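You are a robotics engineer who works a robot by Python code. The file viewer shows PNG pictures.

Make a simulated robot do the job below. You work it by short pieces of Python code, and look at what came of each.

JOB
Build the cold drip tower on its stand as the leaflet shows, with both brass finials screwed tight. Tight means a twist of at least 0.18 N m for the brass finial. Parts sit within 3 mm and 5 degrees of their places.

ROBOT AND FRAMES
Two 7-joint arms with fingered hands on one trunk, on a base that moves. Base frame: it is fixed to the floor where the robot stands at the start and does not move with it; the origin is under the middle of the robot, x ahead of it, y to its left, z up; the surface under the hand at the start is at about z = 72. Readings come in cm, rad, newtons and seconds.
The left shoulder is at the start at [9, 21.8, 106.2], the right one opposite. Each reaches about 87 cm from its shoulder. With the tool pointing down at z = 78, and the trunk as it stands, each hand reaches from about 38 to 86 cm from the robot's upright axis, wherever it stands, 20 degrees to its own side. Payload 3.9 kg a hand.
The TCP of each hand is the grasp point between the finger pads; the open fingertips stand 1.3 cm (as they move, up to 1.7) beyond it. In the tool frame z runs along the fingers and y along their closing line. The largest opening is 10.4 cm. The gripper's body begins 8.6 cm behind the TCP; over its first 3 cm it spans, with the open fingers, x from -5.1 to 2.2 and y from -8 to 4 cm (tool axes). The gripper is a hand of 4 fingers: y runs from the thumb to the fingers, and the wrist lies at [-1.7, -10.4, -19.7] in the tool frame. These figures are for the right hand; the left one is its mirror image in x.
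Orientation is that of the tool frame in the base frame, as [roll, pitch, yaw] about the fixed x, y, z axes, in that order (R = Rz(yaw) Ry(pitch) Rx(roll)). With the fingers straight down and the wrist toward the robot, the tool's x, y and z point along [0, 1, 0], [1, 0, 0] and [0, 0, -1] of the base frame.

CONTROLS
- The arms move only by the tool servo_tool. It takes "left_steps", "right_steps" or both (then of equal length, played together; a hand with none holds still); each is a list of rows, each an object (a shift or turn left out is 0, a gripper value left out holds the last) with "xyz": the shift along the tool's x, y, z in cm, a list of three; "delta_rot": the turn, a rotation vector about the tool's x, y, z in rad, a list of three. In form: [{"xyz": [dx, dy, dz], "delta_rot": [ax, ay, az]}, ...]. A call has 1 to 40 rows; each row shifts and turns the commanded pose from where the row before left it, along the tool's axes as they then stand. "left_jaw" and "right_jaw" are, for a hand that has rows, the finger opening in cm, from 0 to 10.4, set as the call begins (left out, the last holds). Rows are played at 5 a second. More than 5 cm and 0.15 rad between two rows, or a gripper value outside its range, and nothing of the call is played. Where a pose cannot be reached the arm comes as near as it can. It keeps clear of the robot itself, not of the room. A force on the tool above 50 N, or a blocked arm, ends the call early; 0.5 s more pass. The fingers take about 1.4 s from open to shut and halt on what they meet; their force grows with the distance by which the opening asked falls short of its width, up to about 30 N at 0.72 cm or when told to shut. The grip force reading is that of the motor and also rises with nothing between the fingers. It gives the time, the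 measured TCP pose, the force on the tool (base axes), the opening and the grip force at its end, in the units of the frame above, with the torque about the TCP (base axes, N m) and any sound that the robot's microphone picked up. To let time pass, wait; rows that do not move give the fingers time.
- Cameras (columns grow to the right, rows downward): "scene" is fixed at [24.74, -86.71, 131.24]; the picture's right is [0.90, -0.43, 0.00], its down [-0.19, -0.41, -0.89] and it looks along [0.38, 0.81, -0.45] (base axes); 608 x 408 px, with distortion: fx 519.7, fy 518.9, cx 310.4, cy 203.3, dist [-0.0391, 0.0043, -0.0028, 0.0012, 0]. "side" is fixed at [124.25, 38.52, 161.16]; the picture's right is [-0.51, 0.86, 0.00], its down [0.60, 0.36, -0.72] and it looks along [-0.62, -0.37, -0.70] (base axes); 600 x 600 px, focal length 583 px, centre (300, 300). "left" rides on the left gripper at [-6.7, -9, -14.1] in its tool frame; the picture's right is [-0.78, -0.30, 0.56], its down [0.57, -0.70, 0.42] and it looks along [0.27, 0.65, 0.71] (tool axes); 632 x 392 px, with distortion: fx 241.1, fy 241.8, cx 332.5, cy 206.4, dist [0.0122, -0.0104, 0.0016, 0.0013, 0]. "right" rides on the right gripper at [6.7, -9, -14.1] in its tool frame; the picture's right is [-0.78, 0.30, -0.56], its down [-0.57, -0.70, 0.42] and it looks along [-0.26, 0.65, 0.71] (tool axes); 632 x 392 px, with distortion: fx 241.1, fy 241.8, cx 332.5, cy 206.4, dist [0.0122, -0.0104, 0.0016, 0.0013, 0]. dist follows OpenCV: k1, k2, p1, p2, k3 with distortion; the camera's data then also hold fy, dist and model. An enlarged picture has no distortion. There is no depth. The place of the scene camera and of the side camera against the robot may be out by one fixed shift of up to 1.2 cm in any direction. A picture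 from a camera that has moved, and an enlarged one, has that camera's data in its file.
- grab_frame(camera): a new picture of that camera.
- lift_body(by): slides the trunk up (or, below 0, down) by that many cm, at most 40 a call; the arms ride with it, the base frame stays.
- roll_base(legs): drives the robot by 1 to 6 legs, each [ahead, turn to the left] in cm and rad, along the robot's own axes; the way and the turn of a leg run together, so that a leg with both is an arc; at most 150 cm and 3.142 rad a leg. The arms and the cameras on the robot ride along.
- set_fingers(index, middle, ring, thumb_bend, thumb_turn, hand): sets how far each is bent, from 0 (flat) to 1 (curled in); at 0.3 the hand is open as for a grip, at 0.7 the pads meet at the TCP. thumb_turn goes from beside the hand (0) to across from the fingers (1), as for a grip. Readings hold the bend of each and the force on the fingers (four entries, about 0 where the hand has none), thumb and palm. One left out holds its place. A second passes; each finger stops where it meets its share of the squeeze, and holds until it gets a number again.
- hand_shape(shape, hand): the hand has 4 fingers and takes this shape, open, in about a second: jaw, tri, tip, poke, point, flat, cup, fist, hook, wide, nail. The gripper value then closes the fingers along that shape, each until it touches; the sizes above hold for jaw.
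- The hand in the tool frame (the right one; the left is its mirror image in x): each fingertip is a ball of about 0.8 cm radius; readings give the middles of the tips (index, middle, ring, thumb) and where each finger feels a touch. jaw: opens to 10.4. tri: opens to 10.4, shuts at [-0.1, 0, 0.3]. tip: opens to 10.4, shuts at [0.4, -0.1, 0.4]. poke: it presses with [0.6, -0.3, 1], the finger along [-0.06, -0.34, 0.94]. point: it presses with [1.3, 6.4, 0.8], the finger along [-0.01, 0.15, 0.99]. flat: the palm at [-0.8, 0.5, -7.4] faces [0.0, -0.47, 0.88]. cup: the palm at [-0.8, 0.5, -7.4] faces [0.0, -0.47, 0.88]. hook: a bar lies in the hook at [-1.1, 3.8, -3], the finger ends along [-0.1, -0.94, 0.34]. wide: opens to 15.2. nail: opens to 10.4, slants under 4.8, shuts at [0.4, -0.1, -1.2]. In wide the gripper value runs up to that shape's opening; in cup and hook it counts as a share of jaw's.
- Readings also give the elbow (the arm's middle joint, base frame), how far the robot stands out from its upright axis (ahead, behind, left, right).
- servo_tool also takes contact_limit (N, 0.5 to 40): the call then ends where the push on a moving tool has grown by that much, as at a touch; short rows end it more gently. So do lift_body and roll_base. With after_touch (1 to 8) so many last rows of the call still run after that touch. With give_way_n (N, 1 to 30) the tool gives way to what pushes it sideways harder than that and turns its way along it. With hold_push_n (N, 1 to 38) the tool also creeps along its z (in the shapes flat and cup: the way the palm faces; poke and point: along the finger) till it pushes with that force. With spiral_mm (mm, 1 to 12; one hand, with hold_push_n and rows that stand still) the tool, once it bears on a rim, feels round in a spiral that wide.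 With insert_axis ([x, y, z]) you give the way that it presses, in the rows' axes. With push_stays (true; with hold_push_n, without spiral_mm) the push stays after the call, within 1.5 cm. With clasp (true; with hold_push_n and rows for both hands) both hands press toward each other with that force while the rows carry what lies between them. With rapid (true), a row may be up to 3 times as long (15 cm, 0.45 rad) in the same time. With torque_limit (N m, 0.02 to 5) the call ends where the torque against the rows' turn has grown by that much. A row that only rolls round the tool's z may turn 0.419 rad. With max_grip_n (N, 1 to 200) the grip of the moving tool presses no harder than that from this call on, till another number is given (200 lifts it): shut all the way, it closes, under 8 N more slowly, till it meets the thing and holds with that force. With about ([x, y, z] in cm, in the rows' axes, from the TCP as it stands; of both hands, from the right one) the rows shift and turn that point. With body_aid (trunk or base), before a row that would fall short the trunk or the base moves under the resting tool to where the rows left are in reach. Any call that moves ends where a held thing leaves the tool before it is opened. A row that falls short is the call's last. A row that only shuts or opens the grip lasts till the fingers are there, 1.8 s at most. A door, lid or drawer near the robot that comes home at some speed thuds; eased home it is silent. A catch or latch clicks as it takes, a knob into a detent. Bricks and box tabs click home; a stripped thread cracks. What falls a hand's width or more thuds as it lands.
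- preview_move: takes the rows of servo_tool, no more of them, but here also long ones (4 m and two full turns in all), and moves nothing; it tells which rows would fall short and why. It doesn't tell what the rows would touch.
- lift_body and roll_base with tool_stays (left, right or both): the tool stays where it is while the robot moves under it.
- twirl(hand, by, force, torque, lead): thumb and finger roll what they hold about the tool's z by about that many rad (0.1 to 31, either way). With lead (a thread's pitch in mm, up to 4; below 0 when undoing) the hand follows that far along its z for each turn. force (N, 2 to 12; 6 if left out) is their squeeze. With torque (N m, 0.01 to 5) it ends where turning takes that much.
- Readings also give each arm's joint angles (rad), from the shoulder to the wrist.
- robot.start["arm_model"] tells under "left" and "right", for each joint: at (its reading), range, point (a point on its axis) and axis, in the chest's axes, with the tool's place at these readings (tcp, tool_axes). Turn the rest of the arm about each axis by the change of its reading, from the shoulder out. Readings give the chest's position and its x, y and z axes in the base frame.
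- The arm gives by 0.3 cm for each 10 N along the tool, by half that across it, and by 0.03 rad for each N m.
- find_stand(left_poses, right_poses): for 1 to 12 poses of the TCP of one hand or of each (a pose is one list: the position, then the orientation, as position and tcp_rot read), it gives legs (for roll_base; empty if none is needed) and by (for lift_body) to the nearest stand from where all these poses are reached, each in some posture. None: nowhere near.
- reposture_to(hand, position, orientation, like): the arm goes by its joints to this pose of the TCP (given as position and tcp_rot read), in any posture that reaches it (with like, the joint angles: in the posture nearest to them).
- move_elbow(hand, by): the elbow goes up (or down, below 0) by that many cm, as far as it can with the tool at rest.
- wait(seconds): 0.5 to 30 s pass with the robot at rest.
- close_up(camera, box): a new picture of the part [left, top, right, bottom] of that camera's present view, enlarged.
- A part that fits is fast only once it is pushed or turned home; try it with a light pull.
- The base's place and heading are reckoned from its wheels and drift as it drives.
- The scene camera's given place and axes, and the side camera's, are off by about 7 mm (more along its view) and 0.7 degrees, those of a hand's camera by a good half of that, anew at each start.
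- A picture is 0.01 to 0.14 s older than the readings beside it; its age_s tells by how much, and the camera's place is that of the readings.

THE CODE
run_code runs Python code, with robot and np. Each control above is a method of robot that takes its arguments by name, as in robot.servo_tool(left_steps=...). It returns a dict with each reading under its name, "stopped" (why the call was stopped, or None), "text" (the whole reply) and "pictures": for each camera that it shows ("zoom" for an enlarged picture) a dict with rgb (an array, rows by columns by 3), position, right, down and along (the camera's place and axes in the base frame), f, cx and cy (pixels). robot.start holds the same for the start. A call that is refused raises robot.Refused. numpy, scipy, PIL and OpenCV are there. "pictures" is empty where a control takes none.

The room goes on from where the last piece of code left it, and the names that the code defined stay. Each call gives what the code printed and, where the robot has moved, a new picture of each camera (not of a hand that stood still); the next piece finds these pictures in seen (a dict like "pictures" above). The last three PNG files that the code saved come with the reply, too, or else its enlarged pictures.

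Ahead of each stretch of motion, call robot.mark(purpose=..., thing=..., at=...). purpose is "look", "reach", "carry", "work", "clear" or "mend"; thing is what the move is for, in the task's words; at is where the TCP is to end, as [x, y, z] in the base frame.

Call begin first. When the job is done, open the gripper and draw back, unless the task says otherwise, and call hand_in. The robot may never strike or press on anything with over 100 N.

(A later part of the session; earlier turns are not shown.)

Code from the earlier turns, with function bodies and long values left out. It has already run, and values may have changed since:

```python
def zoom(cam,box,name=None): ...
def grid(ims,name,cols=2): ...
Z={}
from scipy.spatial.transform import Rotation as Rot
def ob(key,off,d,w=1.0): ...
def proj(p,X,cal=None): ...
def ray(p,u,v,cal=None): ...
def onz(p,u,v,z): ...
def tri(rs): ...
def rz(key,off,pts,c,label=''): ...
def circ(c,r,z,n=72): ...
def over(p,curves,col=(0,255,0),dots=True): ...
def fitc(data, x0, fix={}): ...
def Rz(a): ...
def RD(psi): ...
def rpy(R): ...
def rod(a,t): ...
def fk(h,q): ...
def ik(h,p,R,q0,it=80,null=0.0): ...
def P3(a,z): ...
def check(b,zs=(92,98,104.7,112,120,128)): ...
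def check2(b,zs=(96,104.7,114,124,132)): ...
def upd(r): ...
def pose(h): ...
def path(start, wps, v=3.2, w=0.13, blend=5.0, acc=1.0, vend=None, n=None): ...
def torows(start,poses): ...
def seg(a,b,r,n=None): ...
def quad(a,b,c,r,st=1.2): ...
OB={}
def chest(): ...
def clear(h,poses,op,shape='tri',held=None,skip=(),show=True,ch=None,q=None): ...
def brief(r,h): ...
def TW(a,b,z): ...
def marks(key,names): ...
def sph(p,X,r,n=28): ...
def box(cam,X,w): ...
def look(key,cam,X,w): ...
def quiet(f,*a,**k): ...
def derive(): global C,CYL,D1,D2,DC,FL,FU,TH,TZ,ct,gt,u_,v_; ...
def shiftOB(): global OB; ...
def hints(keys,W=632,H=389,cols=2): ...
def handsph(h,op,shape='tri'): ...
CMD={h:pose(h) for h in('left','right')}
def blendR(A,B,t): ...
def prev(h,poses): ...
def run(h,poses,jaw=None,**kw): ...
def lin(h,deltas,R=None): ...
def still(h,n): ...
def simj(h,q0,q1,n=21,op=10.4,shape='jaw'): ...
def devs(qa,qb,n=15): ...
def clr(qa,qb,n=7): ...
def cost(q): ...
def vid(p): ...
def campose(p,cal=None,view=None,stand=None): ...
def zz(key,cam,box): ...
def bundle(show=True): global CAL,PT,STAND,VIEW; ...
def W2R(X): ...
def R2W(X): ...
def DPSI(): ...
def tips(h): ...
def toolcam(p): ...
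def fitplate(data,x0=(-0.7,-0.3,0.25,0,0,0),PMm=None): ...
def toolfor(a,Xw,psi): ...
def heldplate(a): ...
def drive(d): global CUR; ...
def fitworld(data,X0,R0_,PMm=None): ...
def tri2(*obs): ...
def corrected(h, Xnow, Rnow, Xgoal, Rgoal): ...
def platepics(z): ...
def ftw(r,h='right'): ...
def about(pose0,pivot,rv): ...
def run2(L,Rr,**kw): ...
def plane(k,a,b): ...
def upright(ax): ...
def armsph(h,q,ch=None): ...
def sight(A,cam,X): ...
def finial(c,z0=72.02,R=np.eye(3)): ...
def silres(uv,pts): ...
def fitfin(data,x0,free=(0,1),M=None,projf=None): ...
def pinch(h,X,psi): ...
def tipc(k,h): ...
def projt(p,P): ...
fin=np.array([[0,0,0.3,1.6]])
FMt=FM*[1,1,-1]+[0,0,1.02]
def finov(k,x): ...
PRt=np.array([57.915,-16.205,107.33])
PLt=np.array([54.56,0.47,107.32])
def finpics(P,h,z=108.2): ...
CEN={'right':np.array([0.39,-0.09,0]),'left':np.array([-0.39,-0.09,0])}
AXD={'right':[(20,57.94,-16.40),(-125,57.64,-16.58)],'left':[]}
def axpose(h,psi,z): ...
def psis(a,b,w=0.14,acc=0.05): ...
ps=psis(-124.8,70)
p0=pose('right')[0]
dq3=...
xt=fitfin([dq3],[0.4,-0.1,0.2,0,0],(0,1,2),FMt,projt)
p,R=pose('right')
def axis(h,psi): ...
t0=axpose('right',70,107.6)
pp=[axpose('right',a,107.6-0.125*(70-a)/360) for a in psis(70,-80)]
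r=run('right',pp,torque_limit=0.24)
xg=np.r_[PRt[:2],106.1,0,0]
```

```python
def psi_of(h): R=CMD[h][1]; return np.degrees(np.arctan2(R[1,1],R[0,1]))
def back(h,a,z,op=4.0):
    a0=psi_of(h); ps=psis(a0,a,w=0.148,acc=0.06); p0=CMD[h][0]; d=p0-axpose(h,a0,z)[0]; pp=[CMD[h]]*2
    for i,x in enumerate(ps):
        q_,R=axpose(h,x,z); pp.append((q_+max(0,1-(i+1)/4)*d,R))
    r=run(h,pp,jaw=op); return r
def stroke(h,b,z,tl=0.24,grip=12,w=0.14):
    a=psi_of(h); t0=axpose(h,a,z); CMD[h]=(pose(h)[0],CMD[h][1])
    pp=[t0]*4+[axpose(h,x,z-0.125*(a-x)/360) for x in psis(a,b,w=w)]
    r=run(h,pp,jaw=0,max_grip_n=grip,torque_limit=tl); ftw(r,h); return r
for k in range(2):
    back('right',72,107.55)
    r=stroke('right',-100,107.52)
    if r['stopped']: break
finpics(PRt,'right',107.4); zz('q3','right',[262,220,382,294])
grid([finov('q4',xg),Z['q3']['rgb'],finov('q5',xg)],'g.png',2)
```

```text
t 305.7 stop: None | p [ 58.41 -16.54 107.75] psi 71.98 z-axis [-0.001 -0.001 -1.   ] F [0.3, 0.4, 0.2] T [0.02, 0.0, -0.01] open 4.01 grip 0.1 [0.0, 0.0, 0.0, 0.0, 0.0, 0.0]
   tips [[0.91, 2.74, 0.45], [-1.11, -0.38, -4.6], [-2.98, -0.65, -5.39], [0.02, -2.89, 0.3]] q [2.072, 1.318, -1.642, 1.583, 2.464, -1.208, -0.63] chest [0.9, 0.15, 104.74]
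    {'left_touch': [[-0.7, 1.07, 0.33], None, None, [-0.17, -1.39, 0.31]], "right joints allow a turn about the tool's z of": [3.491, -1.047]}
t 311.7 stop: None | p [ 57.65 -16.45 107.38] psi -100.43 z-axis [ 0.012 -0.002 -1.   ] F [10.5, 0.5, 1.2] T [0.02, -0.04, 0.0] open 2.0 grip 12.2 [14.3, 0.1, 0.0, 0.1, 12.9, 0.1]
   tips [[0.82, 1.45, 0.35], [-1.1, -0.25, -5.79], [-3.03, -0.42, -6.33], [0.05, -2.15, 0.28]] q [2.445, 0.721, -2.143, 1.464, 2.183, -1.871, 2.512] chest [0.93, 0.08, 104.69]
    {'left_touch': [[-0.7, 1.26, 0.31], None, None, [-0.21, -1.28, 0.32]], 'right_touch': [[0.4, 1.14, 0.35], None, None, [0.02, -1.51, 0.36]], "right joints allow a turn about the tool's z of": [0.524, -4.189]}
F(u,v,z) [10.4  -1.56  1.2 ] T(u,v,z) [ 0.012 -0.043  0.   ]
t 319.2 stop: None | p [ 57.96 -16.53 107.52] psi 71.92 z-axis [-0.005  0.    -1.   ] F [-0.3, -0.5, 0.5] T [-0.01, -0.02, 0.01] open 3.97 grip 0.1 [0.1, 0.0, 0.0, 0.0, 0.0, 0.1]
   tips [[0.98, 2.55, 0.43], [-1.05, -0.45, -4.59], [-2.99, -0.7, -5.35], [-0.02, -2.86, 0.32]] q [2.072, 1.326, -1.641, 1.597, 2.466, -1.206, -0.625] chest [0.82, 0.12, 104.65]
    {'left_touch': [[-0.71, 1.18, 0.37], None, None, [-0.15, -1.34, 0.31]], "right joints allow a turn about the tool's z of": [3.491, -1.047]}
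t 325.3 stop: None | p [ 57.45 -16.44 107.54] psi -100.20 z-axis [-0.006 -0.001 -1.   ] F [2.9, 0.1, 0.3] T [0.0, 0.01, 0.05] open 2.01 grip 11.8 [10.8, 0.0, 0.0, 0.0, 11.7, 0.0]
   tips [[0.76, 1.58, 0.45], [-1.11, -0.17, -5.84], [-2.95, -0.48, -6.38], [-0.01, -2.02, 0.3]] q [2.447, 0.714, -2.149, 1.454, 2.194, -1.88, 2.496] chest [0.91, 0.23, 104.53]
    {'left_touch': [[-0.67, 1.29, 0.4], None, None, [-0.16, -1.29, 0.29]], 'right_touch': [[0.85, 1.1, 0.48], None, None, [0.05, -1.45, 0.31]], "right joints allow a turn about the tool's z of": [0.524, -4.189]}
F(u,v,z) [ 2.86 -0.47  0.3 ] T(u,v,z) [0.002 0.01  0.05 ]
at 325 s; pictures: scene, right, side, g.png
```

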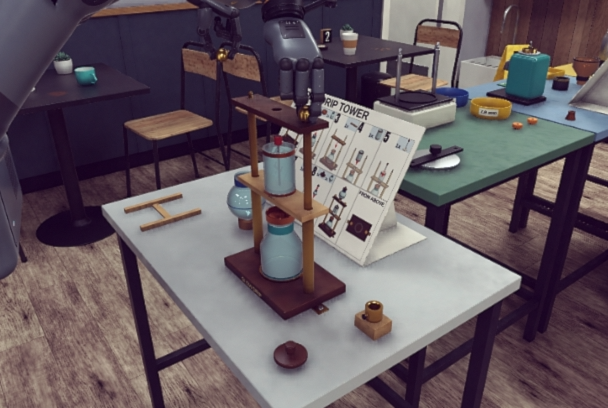

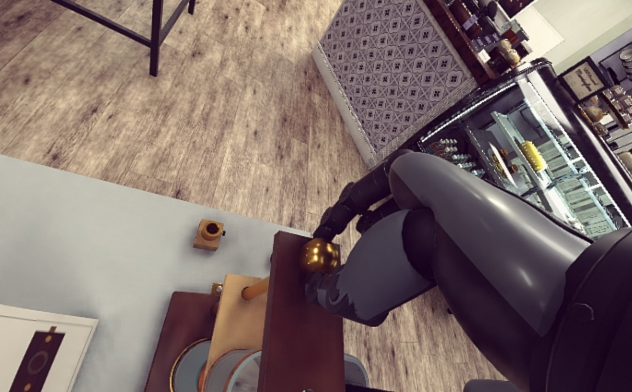

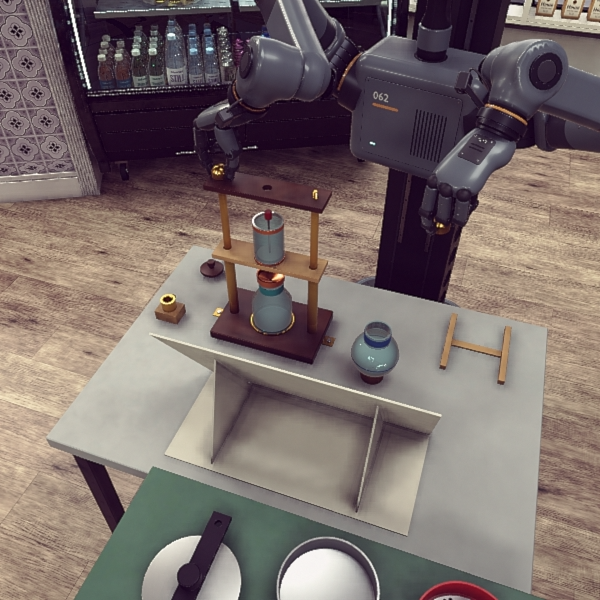

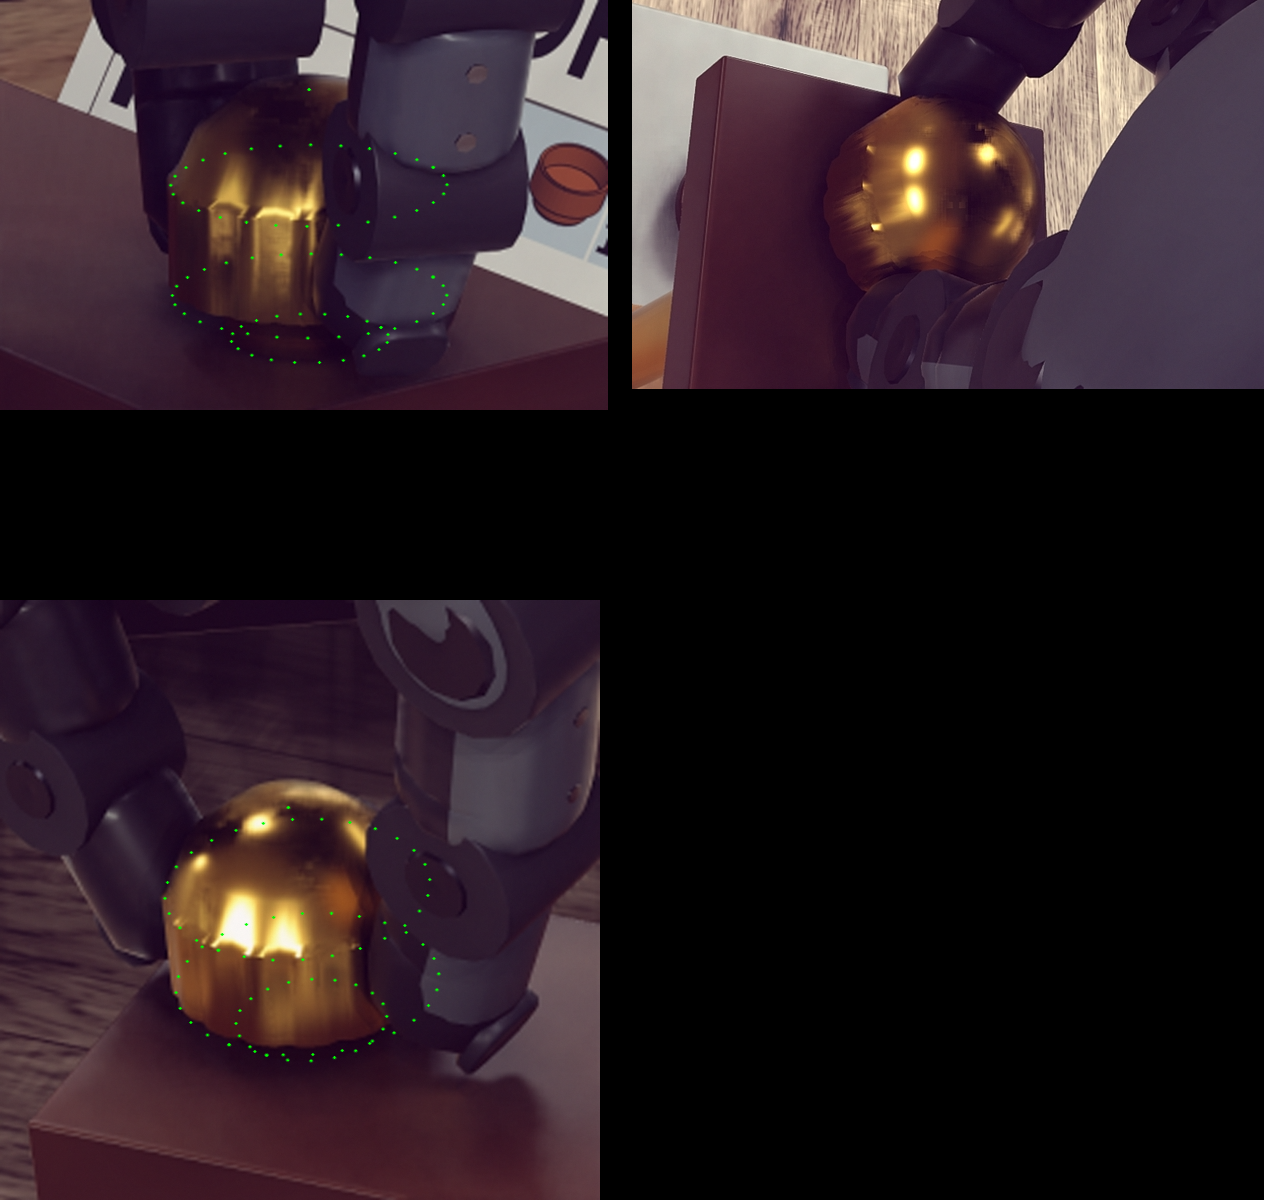

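```python
AXD['right']=[(-125,57.72,-16.57),(-100,57.78,-16.55),(20,57.90,-16.43),(70,57.84,-16.48)]
back('right',55,107.55)
zz('q3','right',[262,220,382,294]); print(CMD['right'][0],axpose('right',55,107.55)[0])
grid([Z['q3']['rgb']],'g.png',1)
```

```text
t 331.2 stop: None | p [ 58.09 -16.56 107.57] psi 54.79 z-axis [-0.    -0.004 -1.   ] F [0.3, -0.1, -0.2] T [0.0, 0.02, 0.0] open 3.86 grip 0.1 [0.1, 0.0, 0.0, 0.0, 0.0, 0.1]
   tips [[0.91, 2.65, 0.4], [-1.05, -0.34, -4.65], [-3.03, -0.77, -5.37], [-0.02, -2.85, 0.29]] q [2.21, 1.389, -1.791, 1.754, 2.32, -1.038, -0.272] chest [0.83, 0.09, 104.67]
    {'left_touch': [[-0.66, 1.18, 0.44], None, None, [-0.22, -1.21, 0.29]], "right joints allow a turn about the tool's z of": [3.142, -1.396]}
[ 58.173 -16.593 107.558] [ 58.229 -16.615 107.55 ]
at 331 s; pictures: scene, right, side, g.png
```

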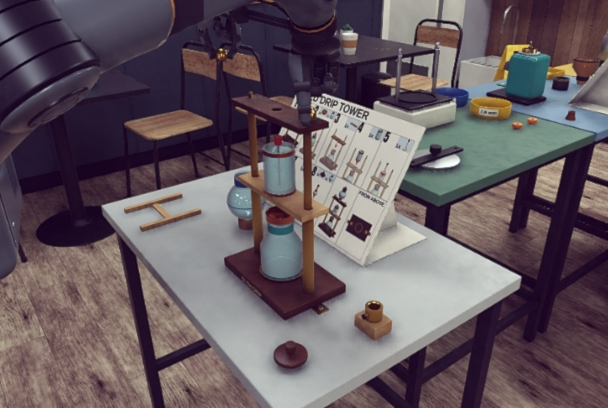

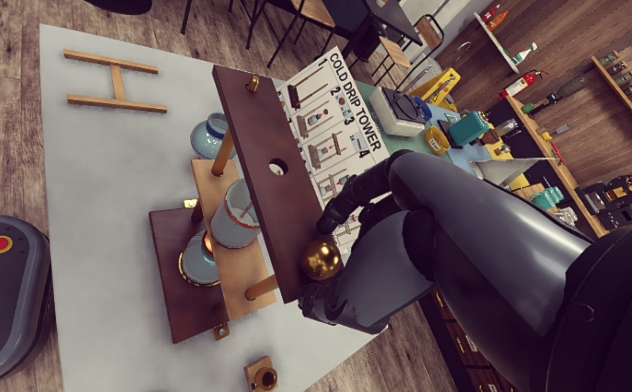

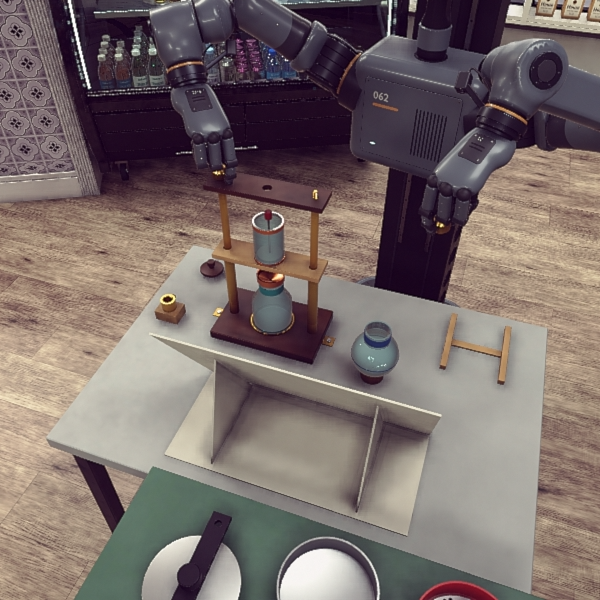

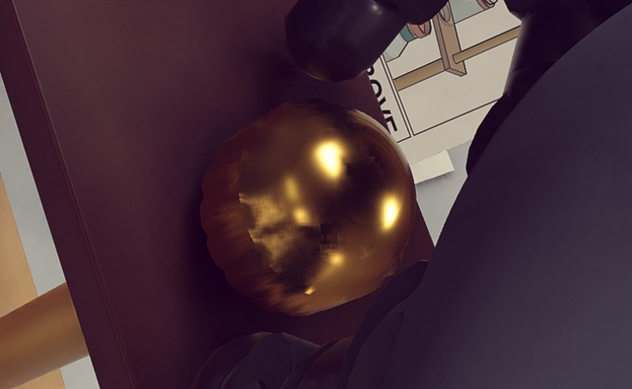

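```python
h='right'; z=107.55
t0=axpose(h,55,z)
pp=[t0]*5+[axpose(h,x,z) for x in psis(55,-85,w=0.08,acc=0.04)]; print(len(pp))
r=run(h,pp,jaw=0,max_grip_n=16,torque_limit=0.23); ftw(r,h)
print(r['text'][-400:])
finpics(PRt,'right',107.4); zz('q3','right',[262,220,382,294])
grid([finov('q4',xg),Z['q3']['rgb'],finov('q5',xg)],'g.png',2)
```

```text
37
t 339.5 stop: None | p [ 57.56 -16.64 107.73] psi -85.02 z-axis [ 0.005  0.001 -1.   ] F [-1.0, -0.1, -1.3] T [0.02, 0.02, 0.24] open 1.93 grip 15.8 [17.4, 0.0, 0.0, 0.0, 18.0, 0.1]
   tips [[0.76, 1.51, 0.41], [-1.11, -0.24, -5.71], [-2.98, -0.31, -6.43], [-0.25, -1.93, 0.34]] q [2.496, 0.801, -2.15, 1.611, 2.073, -1.751, 2.32] chest [0.84, 0.09, 104.63]
    {'left_touch': [[-0.75, 1.14, 0.42], None, None, [-0.14, -1.37, 0.41]], 'right_touch': [[0.53, 1.08, 0.38], None, None, [-0.11, -1.42, 0.3]], "right joints allow a turn about the tool's z of": [0.698, -3.84]}
F(u,v,z) [-1.   0.1 -1.3] T(u,v,z) [0.024 0.016 0.24 ]
joint angles: [2.496, 0.801, -2.15, 1.611, 2.073, -1.751, 2.32]
right_elbow: [25.95, -26.39, 130.92]
right joints allow a turn about the tool's z of: [0.698, -3.84]
trunk travel left (down, up): [-49.9, 44.1]
robot x, y, heading: [0.86, 0.07, -0.006]
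stands out: [64.2, 23.5, 53.8, 33.8]
chest position: [0.84, 0.09, 104.63]
chest axes: [[1.0, -0.007, -0.0003], [0.007, 1.0, 0.0], [0.0003, 0.0, 1.0]]
at 340 s; pictures: scene, right, side, g.png
```

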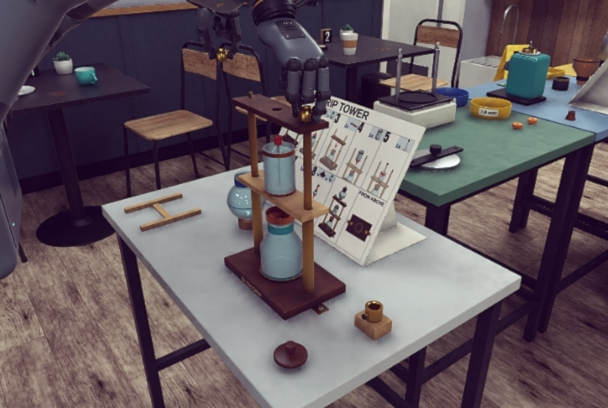

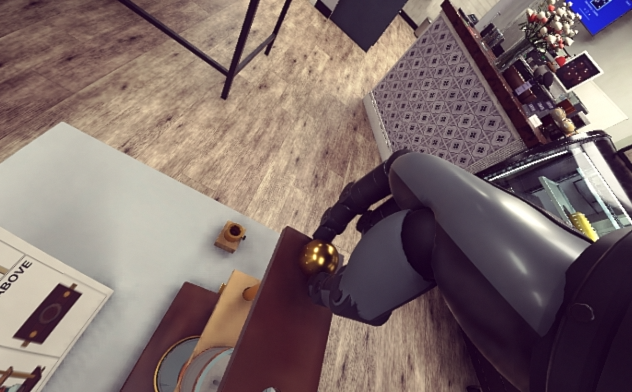

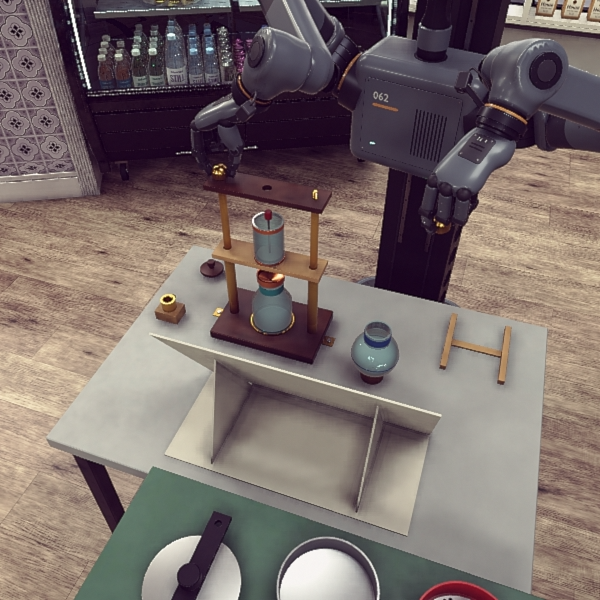

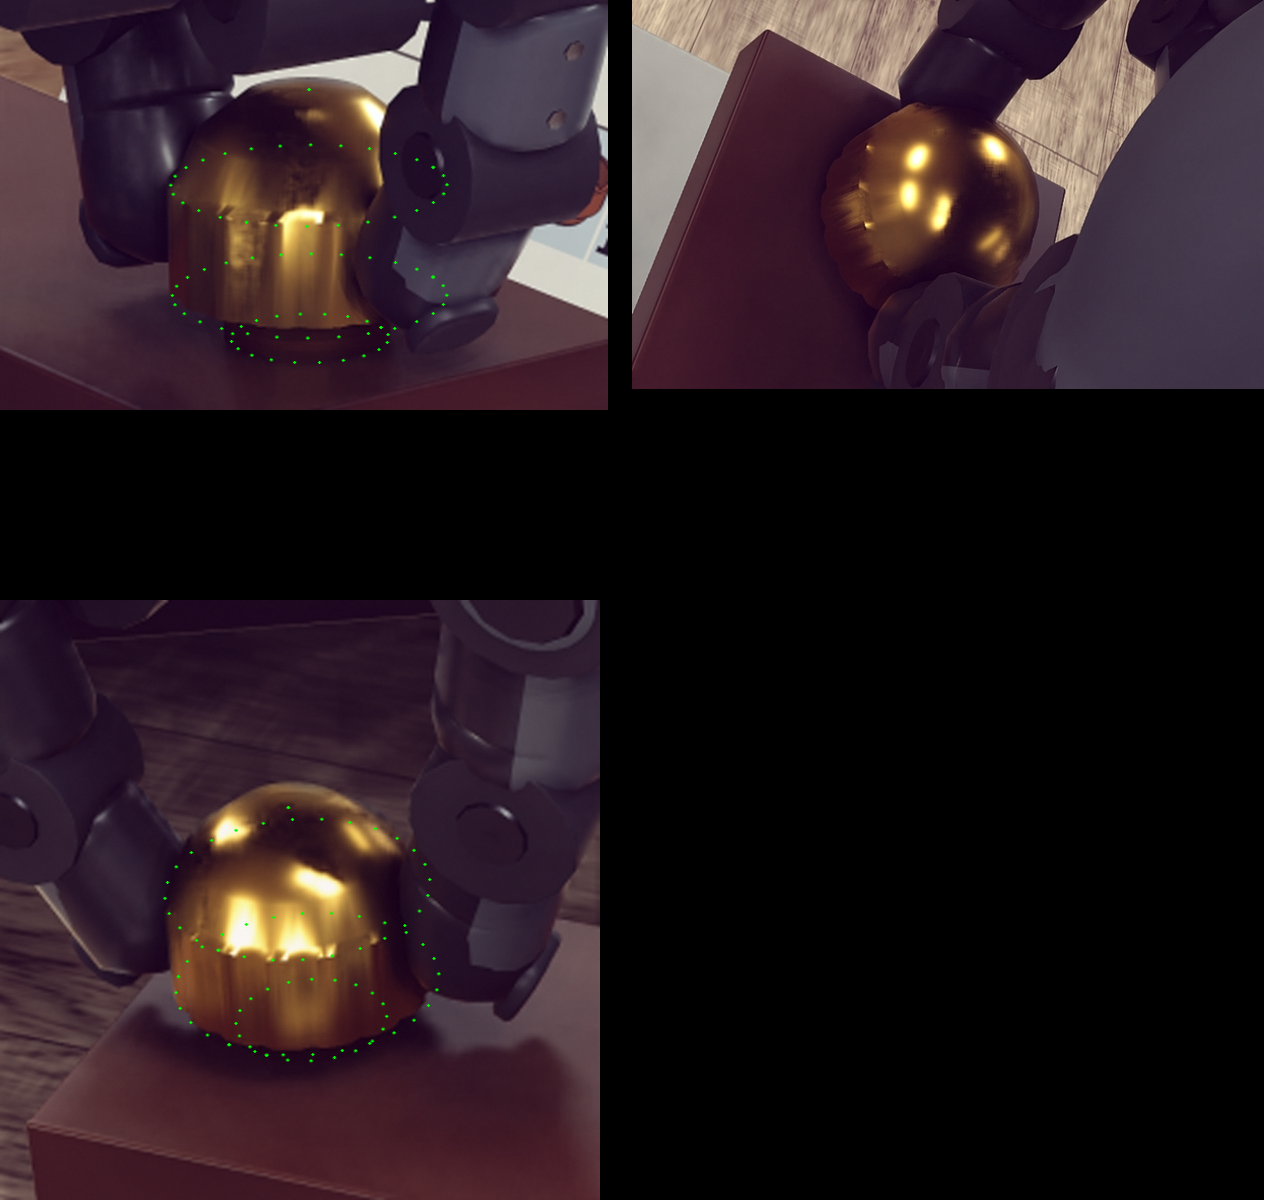

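```python
def meanT(h,n=10):
    T=[];F=[]
    for i in range(n):
        r=robot.preview_move(**{h+'_steps':[{'xyz':[0,0,0]}]}) if False else robot.grab_frame(camera=h)
        if h+'_torque' not in r: print(list(r.keys())); return
        T.append(r[h+'_torque']);F.append(r[h+'_ft_force'])
    T=np.array(T);F=np.array(F); print('T',T[:,2],'mean',T.mean(0),'F',F.mean(0)); return T.mean(0),F.mean(0)
meanT('right')
```

```text
['stopped', 'text', 'taken', 'pictures']
at 340 s; pictures: none, as the robot has not moved
```

```python
def meanT(h,n=3):
    T=[];F=[]
    for i in range(n):
        r=upd(robot.wait(seconds=0.5)); T.append(r[h+'_torque']);F.append(r[h+'_mean force'])
    T=np.array(T);F=np.array(F); p,R=pose(h); Tz=T[:,2]-np.cross((R@CEN[h])/100,F.mean(0))[2]
    print('twist about the axis',Tz.round(3),'mean %.3f'%Tz.mean(),'F',F.mean(0)); return Tz.mean()
T=meanT('right',2)
if T<0.27:
    p0,R0c=CMD['right']; piv=p0+R0c@CEN['right']
    pp=[about(CMD['right'],piv,[0,0,-0.03*(i+1)]) for i in range(7)]
    r=run('right',pp,torque_limit=max(0.03,0.275-T)); ftw(r); T=meanT('right',2)
zz('q3b','right',[262,220,382,294]); look('q4b','scene',P3(PRt,107.4),36)
grid([Z['q3']['rgb'],Z['q3b']['rgb'],Z['q4']['rgb'],Z['q4b']['rgb']],'g.png',2)
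```

```text
twist about the axis [0.288 0.268] mean 0.278 F [-1.075  0.095  0.015]
at 341 s; pictures: scene, side, g.png
```

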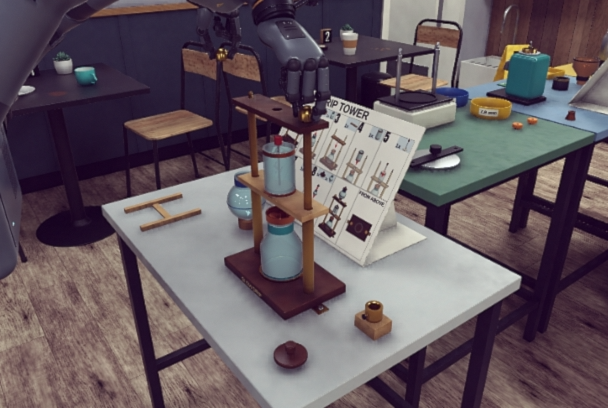

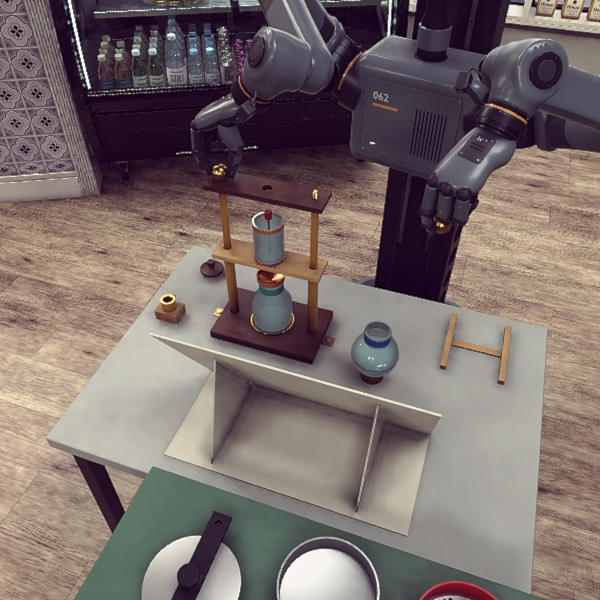

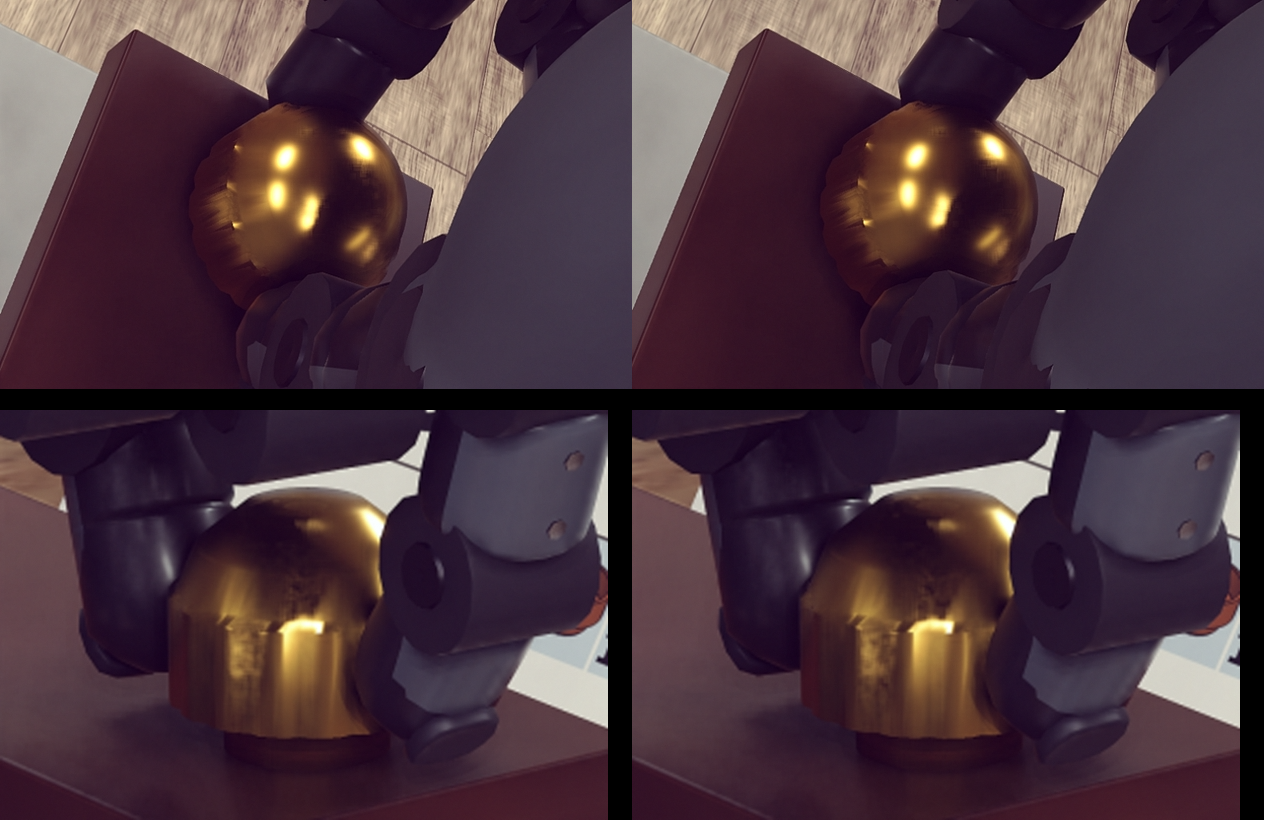

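```python
zz('l1','left',[385,215,435,275]); zz('l2','left',[425,150,475,205]); zz('l3','left',[400,185,450,235])
grid([Z[k]['rgb'] for k in('l1','l2','l3')],'g.png',2)
kb=tri2(('v1',181,281),('v2',827-632,249)); vt=tri2(('v1',325,212),('v2',948-632,119)); print(kb,vt)
# each camera on its own
for k,a,b in(('v1',(181,281),(325,212)),('v2',(827-632,249),(948-632,119))):
    A=onz(Z[k],a[0]+.5,a[1]+.5,kb[2]); B=onz(Z[k],b[0]+.5,b[1]+.5,vt[2]); print(k,A,B,np.degrees(np.arctan2(*(B-A)[1::-1])))
blk=[onz(Z['v2'],u-632+.5,v+.5,74.3) for u,v in((718,226),(956,404),(1165,297))]; print(blk, np.degrees(np.arctan2(*(blk[2]-blk[1])[1::-1])),np.degrees(np.arctan2(*(blk[0]-blk[1])[1::-1]))-90)
```

```text
[ 62.273 -28.479  75.6  ] [ 64.451 -28.078  76.831]
v1 [ 62.238 -28.461  75.6  ] [ 64.454 -28.079  76.831] 9.771509881454989
v2 [ 62.309 -28.493  75.6  ] [ 64.448 -28.077  76.831] 11.014293064535273
[array([ 62.03, -26.03,  74.3 ]), array([ 63.092, -30.743,  74.3  ]), array([ 66.922, -30.084,  74.3  ])] 9.758717457568016 12.705620470641605
at 341 s; pictures: g.png
```

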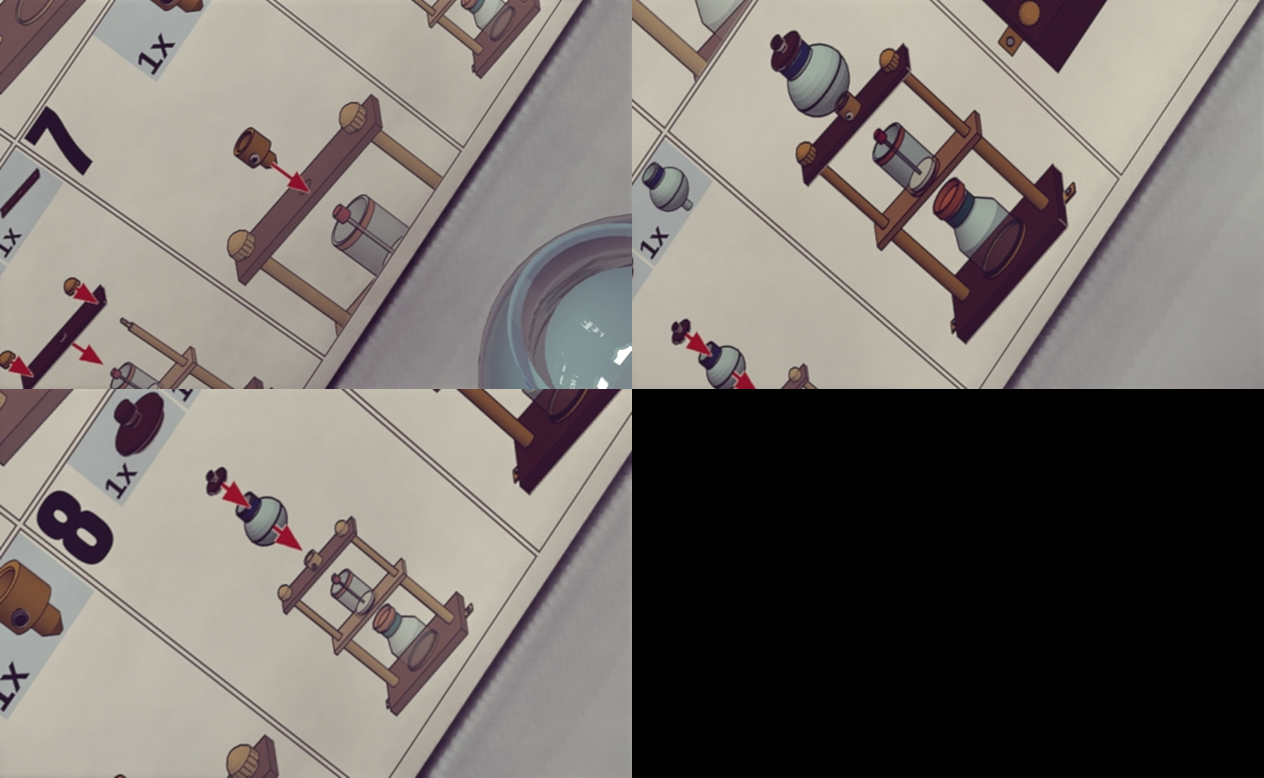

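```python
OB['finR']=np.array([[*P3(PRt,107.2),1.5]])
VC=np.array([64.43,-28.13])
p0,R0c=CMD['right']
hv=np.array([64.4,-28.2,83.])
Rp=path(CMD['right'],[(p0+[0,0,4.5],None),(np.array([63,-26,110.]),RD(-30)),(np.array([64.5,-29,97.]),RD(40)),(hv,RD(82))],v=3.2,w=0.135,blend=5,acc=0.9); print(len(Rp))
qr=clear('right',Rp,4.2,'tip'); prev('right',Rp)
hl=pinch('left',P3(PLt,110.3),55)
Lp=path(CMD['left'],[(hl[0]+[0.3,3,1.0],RD(45)),hl],v=2.0,w=0.1,acc=0.5,blend=3); print(len(Lp))
ql=clear('left',Lp,2.4,'tip',held=fin); prev('left',Lp)
q=ql
for a in(70,80,55,20,-20,-60,-90,-110,-125,-135):
    print(a,end=' '); q=clear('left',[pinch('left',P3(PLt,107.3),a)],4,'tip',q=q,skip=('top','PL'))
```

```text
27
27 rows; near: {('hand', 'PR'): (1.2, 0), ('hand', 'top'): (0.7, 0), ('hand', 'finR'): (0.1, 0)} | joint margin 0.12 err 0.00 arm low 97 q [ 1.118  1.11  -0.941  1.262  2.047 -1.343 -1.13 ]
preview: every row is in reach
16
16 rows; near: {('hand', 'PL'): (2.3, 14), ('held', 'PL'): (1.3, 15), ('held', 'top'): (2.7, 15), ('hand', 'top'): (3.2, 15)} | joint margin 0.19 err 0.00 arm low 99 q [ 2.398  0.693 -1.726  1.621  1.912 -1.805  2.163]
preview: left hand would fall short: row 9, 10, 11, 12, 13, 14, 15, 16 (row 9: the arm would meet the other arm; short by 1.3 cm and 0.07 rad; the last pose is in reach with the trunk moved by 15.0 cm; with body_aid the robot looks for a place from which the rows are in reach)
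70 1 rows; near: {} | joint margin 0.16 err 0.00 arm low 101 q [ 2.397  0.591 -1.798  1.537  2.032 -1.851  2.386]
80 1 rows; near: {} | joint margin 0.10 err 0.00 arm low 101 q [ 2.416  0.517 -1.85   1.427  2.137 -1.903  2.488]
55 1 rows; near: {} | joint margin 0.29 err 0.00 arm low 101 q [ 2.419  0.684 -1.8    1.682  1.935 -1.718  2.202]
20 1 rows; near: {} | joint margin 0.55 err 0.00 arm low 101 q [ 2.326  0.931 -1.7    1.938  1.684 -1.456  1.753]
-20 1 rows; near: {} | joint margin 0.49 err 0.00 arm low 101 q [ 2.143  1.135 -1.555  2.021  1.658 -1.136  1.058]
-60 1 rows; near: {} | joint margin 0.67 err 0.00 arm low 100 q [ 1.926  1.14  -1.329  1.846  2.019 -1.062  0.127]
-90 1 rows; near: {} | joint margin 0.62 err 0.00 arm low 100 q [ 1.771  0.988 -1.12   1.582  2.24  -1.312 -0.496]
-110 1 rows; near: {} | joint margin 0.45 err 0.00 arm low 100 q [ 1.719  0.836 -1.004  1.377  2.291 -1.558 -0.822]
-125 1 rows; near: {} | joint margin 0.26 err 0.00 arm low 100 q [ 1.718  0.714 -0.945  1.217  2.301 -1.752 -1.043]
-135 1 rows; near: {} | joint margin 0.13 err 0.00 arm low 100 q [ 1.735  0.635 -0.926  1.11   2.303 -1.877 -1.191]
at 341 s; pictures: scene, side
```

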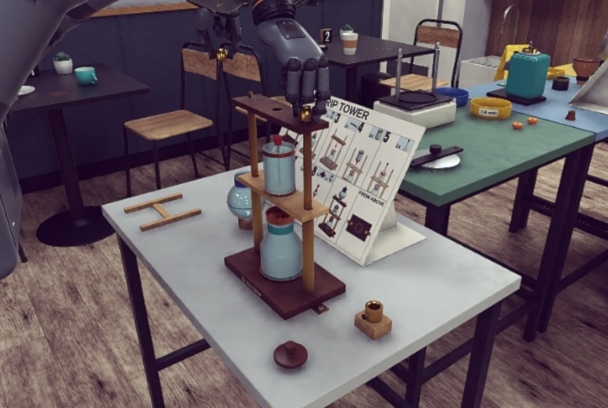

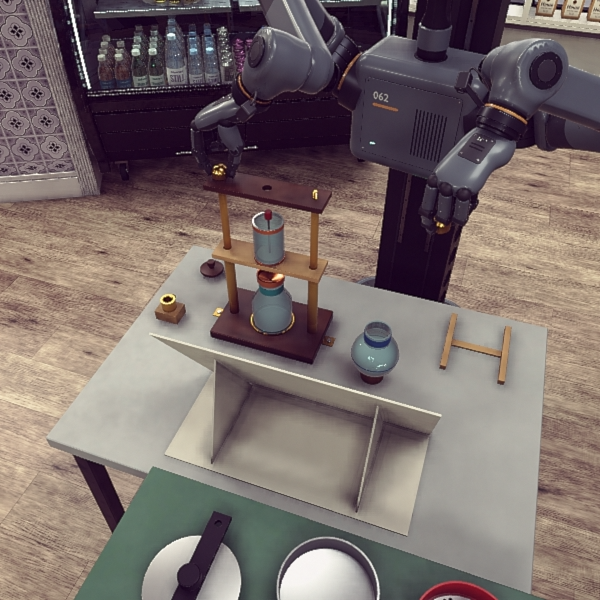

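```python
Lp2=[CMD['left']]*(len(Rp)-len(Lp))+Lp
pr=robot.preview_move(left_steps=torows(CMD['left'],Lp2),right_steps=torows(CMD['right'],Rp)); print(pr['text'][:300])
if 'every row is in reach' in pr['text']:
    robot.mark(purpose='clear',thing='right brass finial',at=list(p0+[0,0,4.5]))
    r=run('right',still('right',2),jaw=4.4)
    robot.mark(purpose='carry',thing='left brass finial',at=list(hl[0]-[0,0,2.5]))
    Rp=path(CMD['right'],[(p0+[0,0,4.5],None),(np.array([63,-26,110.]),RD(-30)),(np.array([64.5,-29,97.]),RD(40)),(hv,RD(82))],n=len(Lp2),v=3.2,w=0.135,blend=5,acc=0.9)
    r=run2(Lp2,Rp)
    look('q4','scene',P3(PLt,109.3),46); look('q5','side',P3(PLt,109.3),46); zz('q3','left',[270,215,410,301]); look('q6','scene',P3(PRt,107.3),36)
    grid([Z[k]['rgb'] for k in('q4','q3','q5','q6')],'g.png',2)
```

```text
every row is in reach
left fingertips at the last pose, as now bent (base frame): [[55.8, 1.5, 110.4], [53.2, 1.2, 116.5], [51.5, 2.1, 117.3], [53.1, -0.9, 110.5]]
right fingertips at the last pose, as now bent (base frame): [[63.8, -26.5, 82.6], [65.4, -28.6, 88.7], [67.2, -29.0, 89.4], [64.3, -30.
t 342.1 stop: None | p [ 57.46 -16.57 107.61] psi -85.42 z-axis [ 0.004  0.004 -1.   ] F [0.0, -0.1, -0.3] T [0.04, 0.01, -0.02] open 4.35 grip 0.0 [0.0, 0.0, 0.0, 0.0, 0.0, 0.0]
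   tips [[0.91, 2.9, 0.47], [-1.06, -0.27, -4.61], [-2.93, -0.72, -5.45], [-0.17, -3.08, 0.28]] q [2.496, 0.798, -2.15, 1.606, 2.077, -1.754, 2.325] chest [0.84, 0.09, 104.63]
    {'left_mean force': [0.12, -0.01, -0.57], 'left_touch': [[-0.71, 1.17, 0.43], None, None, [-0.26, -1.33, 0.33]], 'right_mean force': [-0.36, -0.12, -0.38], "right joints allow a turn about the tool's z of": [0.698, -3.84]}
t 348.0 stop: None | p [ 54.09   0.71 110.82] psi 54.90 z-axis [-0.     0.001 -1.   ] F [1.3, -0.3, -0.7] T [0.0, 0.0, -0.02] open 2.13 grip 12.4 [10.2, 0.0, 0.0, 0.0, 10.1, 0.0]
   tips [[-0.84, 1.61, 0.4], [1.05, -0.17, -5.69], [2.99, -0.37, -6.52], [0.01, -1.93, 0.28]] q [2.257, 0.71, -1.55, 1.628, 1.796, -1.929, 2.199] chest [0.83, 0.05, 104.72]
    {'left_touch': [[-0.74, 1.21, 0.38], None, None, [-0.18, -1.38, 0.29]], "left joints allow a turn about the tool's z of": [3.491, -0.698], "right joints allow a turn about the tool's z of": [0.873, -0.873]}
F(u,v,z) [ 1.22 -0.55 -0.7 ] T(u,v,z) [ 0.    0.   -0.02]
t 348.0 stop: None | p [ 64.25 -28.07  83.15] psi 81.83 z-axis [-0.002  0.003 -1.   ] F [0.7, 0.0, -0.3] T [-0.01, 0.02, 0.0] open 4.35 grip 0.0 [0.0, 0.0, 0.0, 0.0, 0.0, 0.0]
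   tips [[0.91, 2.9, 0.47], [-1.06, -0.27, -4.61], [-2.93, -0.72, -5.45], [-0.17, -3.08, 0.28]] q [1.538, 1.166, -1.627, 1.218, 2.499, -1.157, -1.314] chest [0.83, 0.05, 104.72]
    {'left_touch': [[-0.74, 1.21, 0.38], None, None, [-0.18, -1.38, 0.29]], "left joints allow a turn about the tool's z of": [3.491, -0.698], "right joints allow a turn about the tool's z of": [0.873, -0.873]}
F(u,v,z) [ 0.69 -0.14 -0.3 ] T(u,v,z) [-0.006  0.022  0.   ]
at 348 s; pictures: scene, right, left, side, g.png
```

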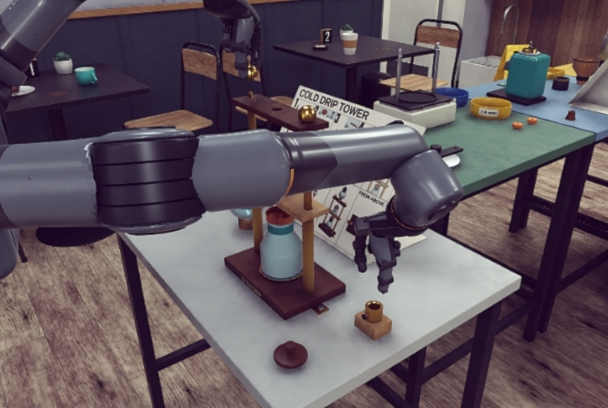

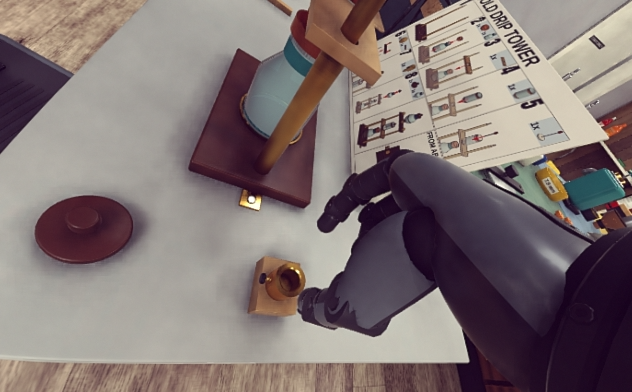

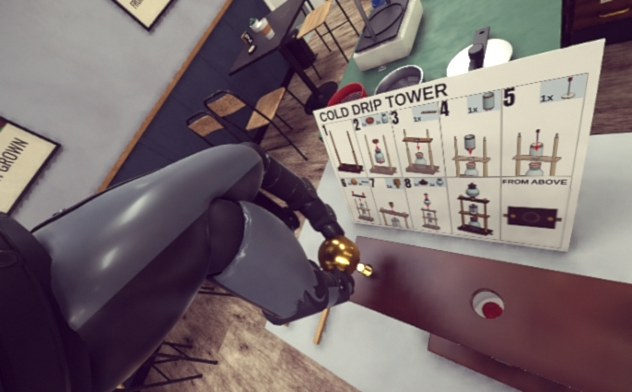

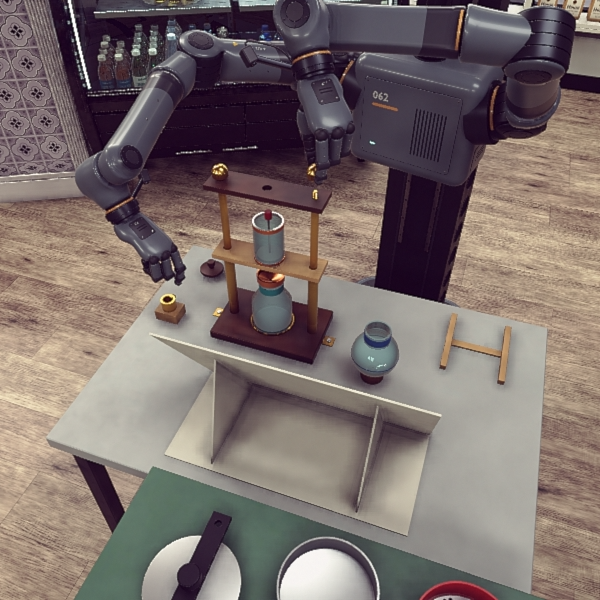

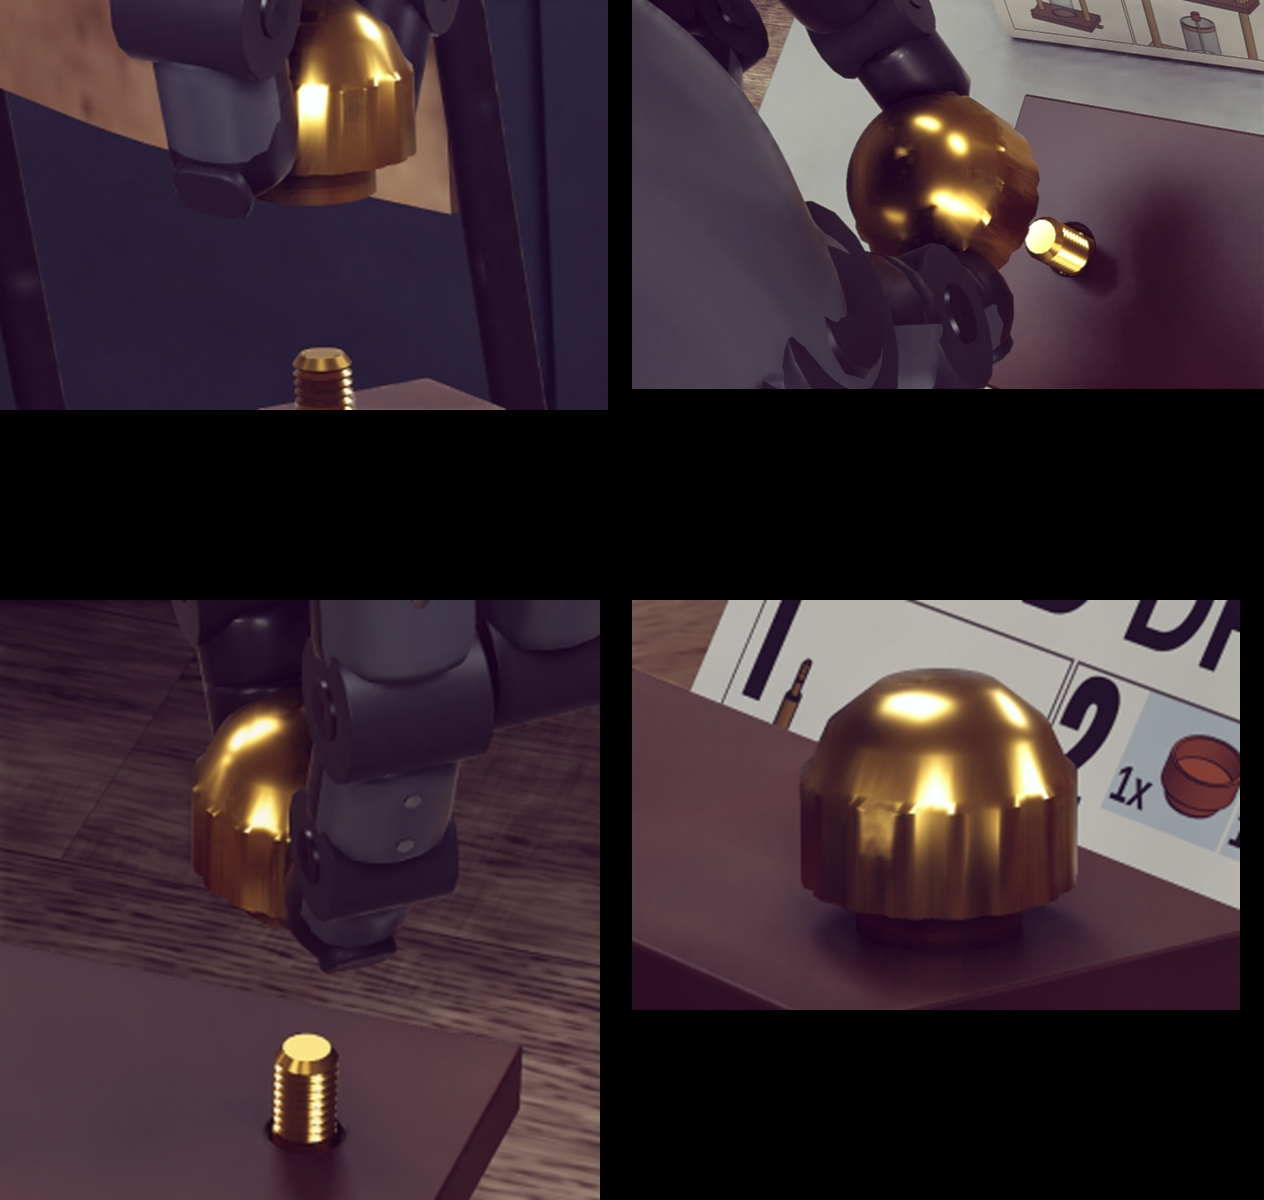

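```python
FM=np.vstack([circ([0,0],1.38,0.52,48),circ([0,0],1.38,1.62,48),circ([0,0],0.82,0.0,32)]+[circ([0,0],1.28*np.cos(a),1.55+1.12*np.sin(a),40) for a in np.linspace(0,1.55,14)])
FMt=FM*[1,1,-1]+[0,0,1.07]
def finov(k,x):
    R=Rot.from_rotvec([x[3],x[4],0]).as_matrix()
    return over(k,[x[:3]+circ([0,0],r,z,n)@R.T for r,z,n in((1.38,.52,28),(1.38,1.62,28),(.82,0,20),(.01,2.67,1))])
d6=('q6',(632,600),[(800,775),(801,830),(802,880),(857,938),(900,948),(940,951),(985,947),(1022,937),(1077,880),(1078,830),(1077,775),(1045,712),(990,675),(940,668),(885,676),(833,714)])
x6=fitfin([d6],[*PRt[:2],106.1,0,0],(2,))
dq4=('q4',(0,0),[(358,0),(388,22),(414,68),(415,110),(416,150),(376,196),(345,204),(310,206),(270,202)])
dq5=('q5',(0,600),[(295,700),(255,705),(220,731),(192,780),(192,820),(192,862),(205,888),(235,905),(275,922)])
dq3=('q3',(632,0),[(846,185),(856,140),(885,110),(935,92),(965,96),(1025,138),(1040,180),(1033,220),(1018,252),(860,238)])
print('tip',tri2(('q4',322,353),('q5',306,447)),onz(Z['q3'],1041-632+.5,236.5,107.32))
x=fitfin([dq4,dq5],[54.5,0.5,109.5,0,0],(0,1,2)); x5=fitfin([dq4,dq5],[54.5,0.5,109.5,0,0],(0,1,2,3,4))
xt=fitfin([dq3],[-0.4,0,0.4,0,0],(0,1,2),FMt,projt); xh=fitfin([dq3],[54.5,0.5,109.5,0,0],(0,1,2))
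grid([finov('q4',x),finov('q6',x6),finov('q5',x),finov('q3',xh)],'g.png',2)
```

```text
base [ 57.915 -16.205 106.119] tilt deg [0. 0.] rms 2.6
tip [ 54.566   0.472 107.322] [ 54.591   0.503 107.32 ]
base [ 54.606   0.437 109.49 ] tilt deg [0. 0.] rms 3.61
base [ 54.536   0.353 109.484] tilt deg [-3.36   2.936] rms 3.43
base [-0.503 -0.186  0.167] tilt deg [0. 0.] rms 0.64
base [ 54.561   0.316 109.702] tilt deg [0. 0.] rms 0.63
at 348 s; pictures: g.png
```

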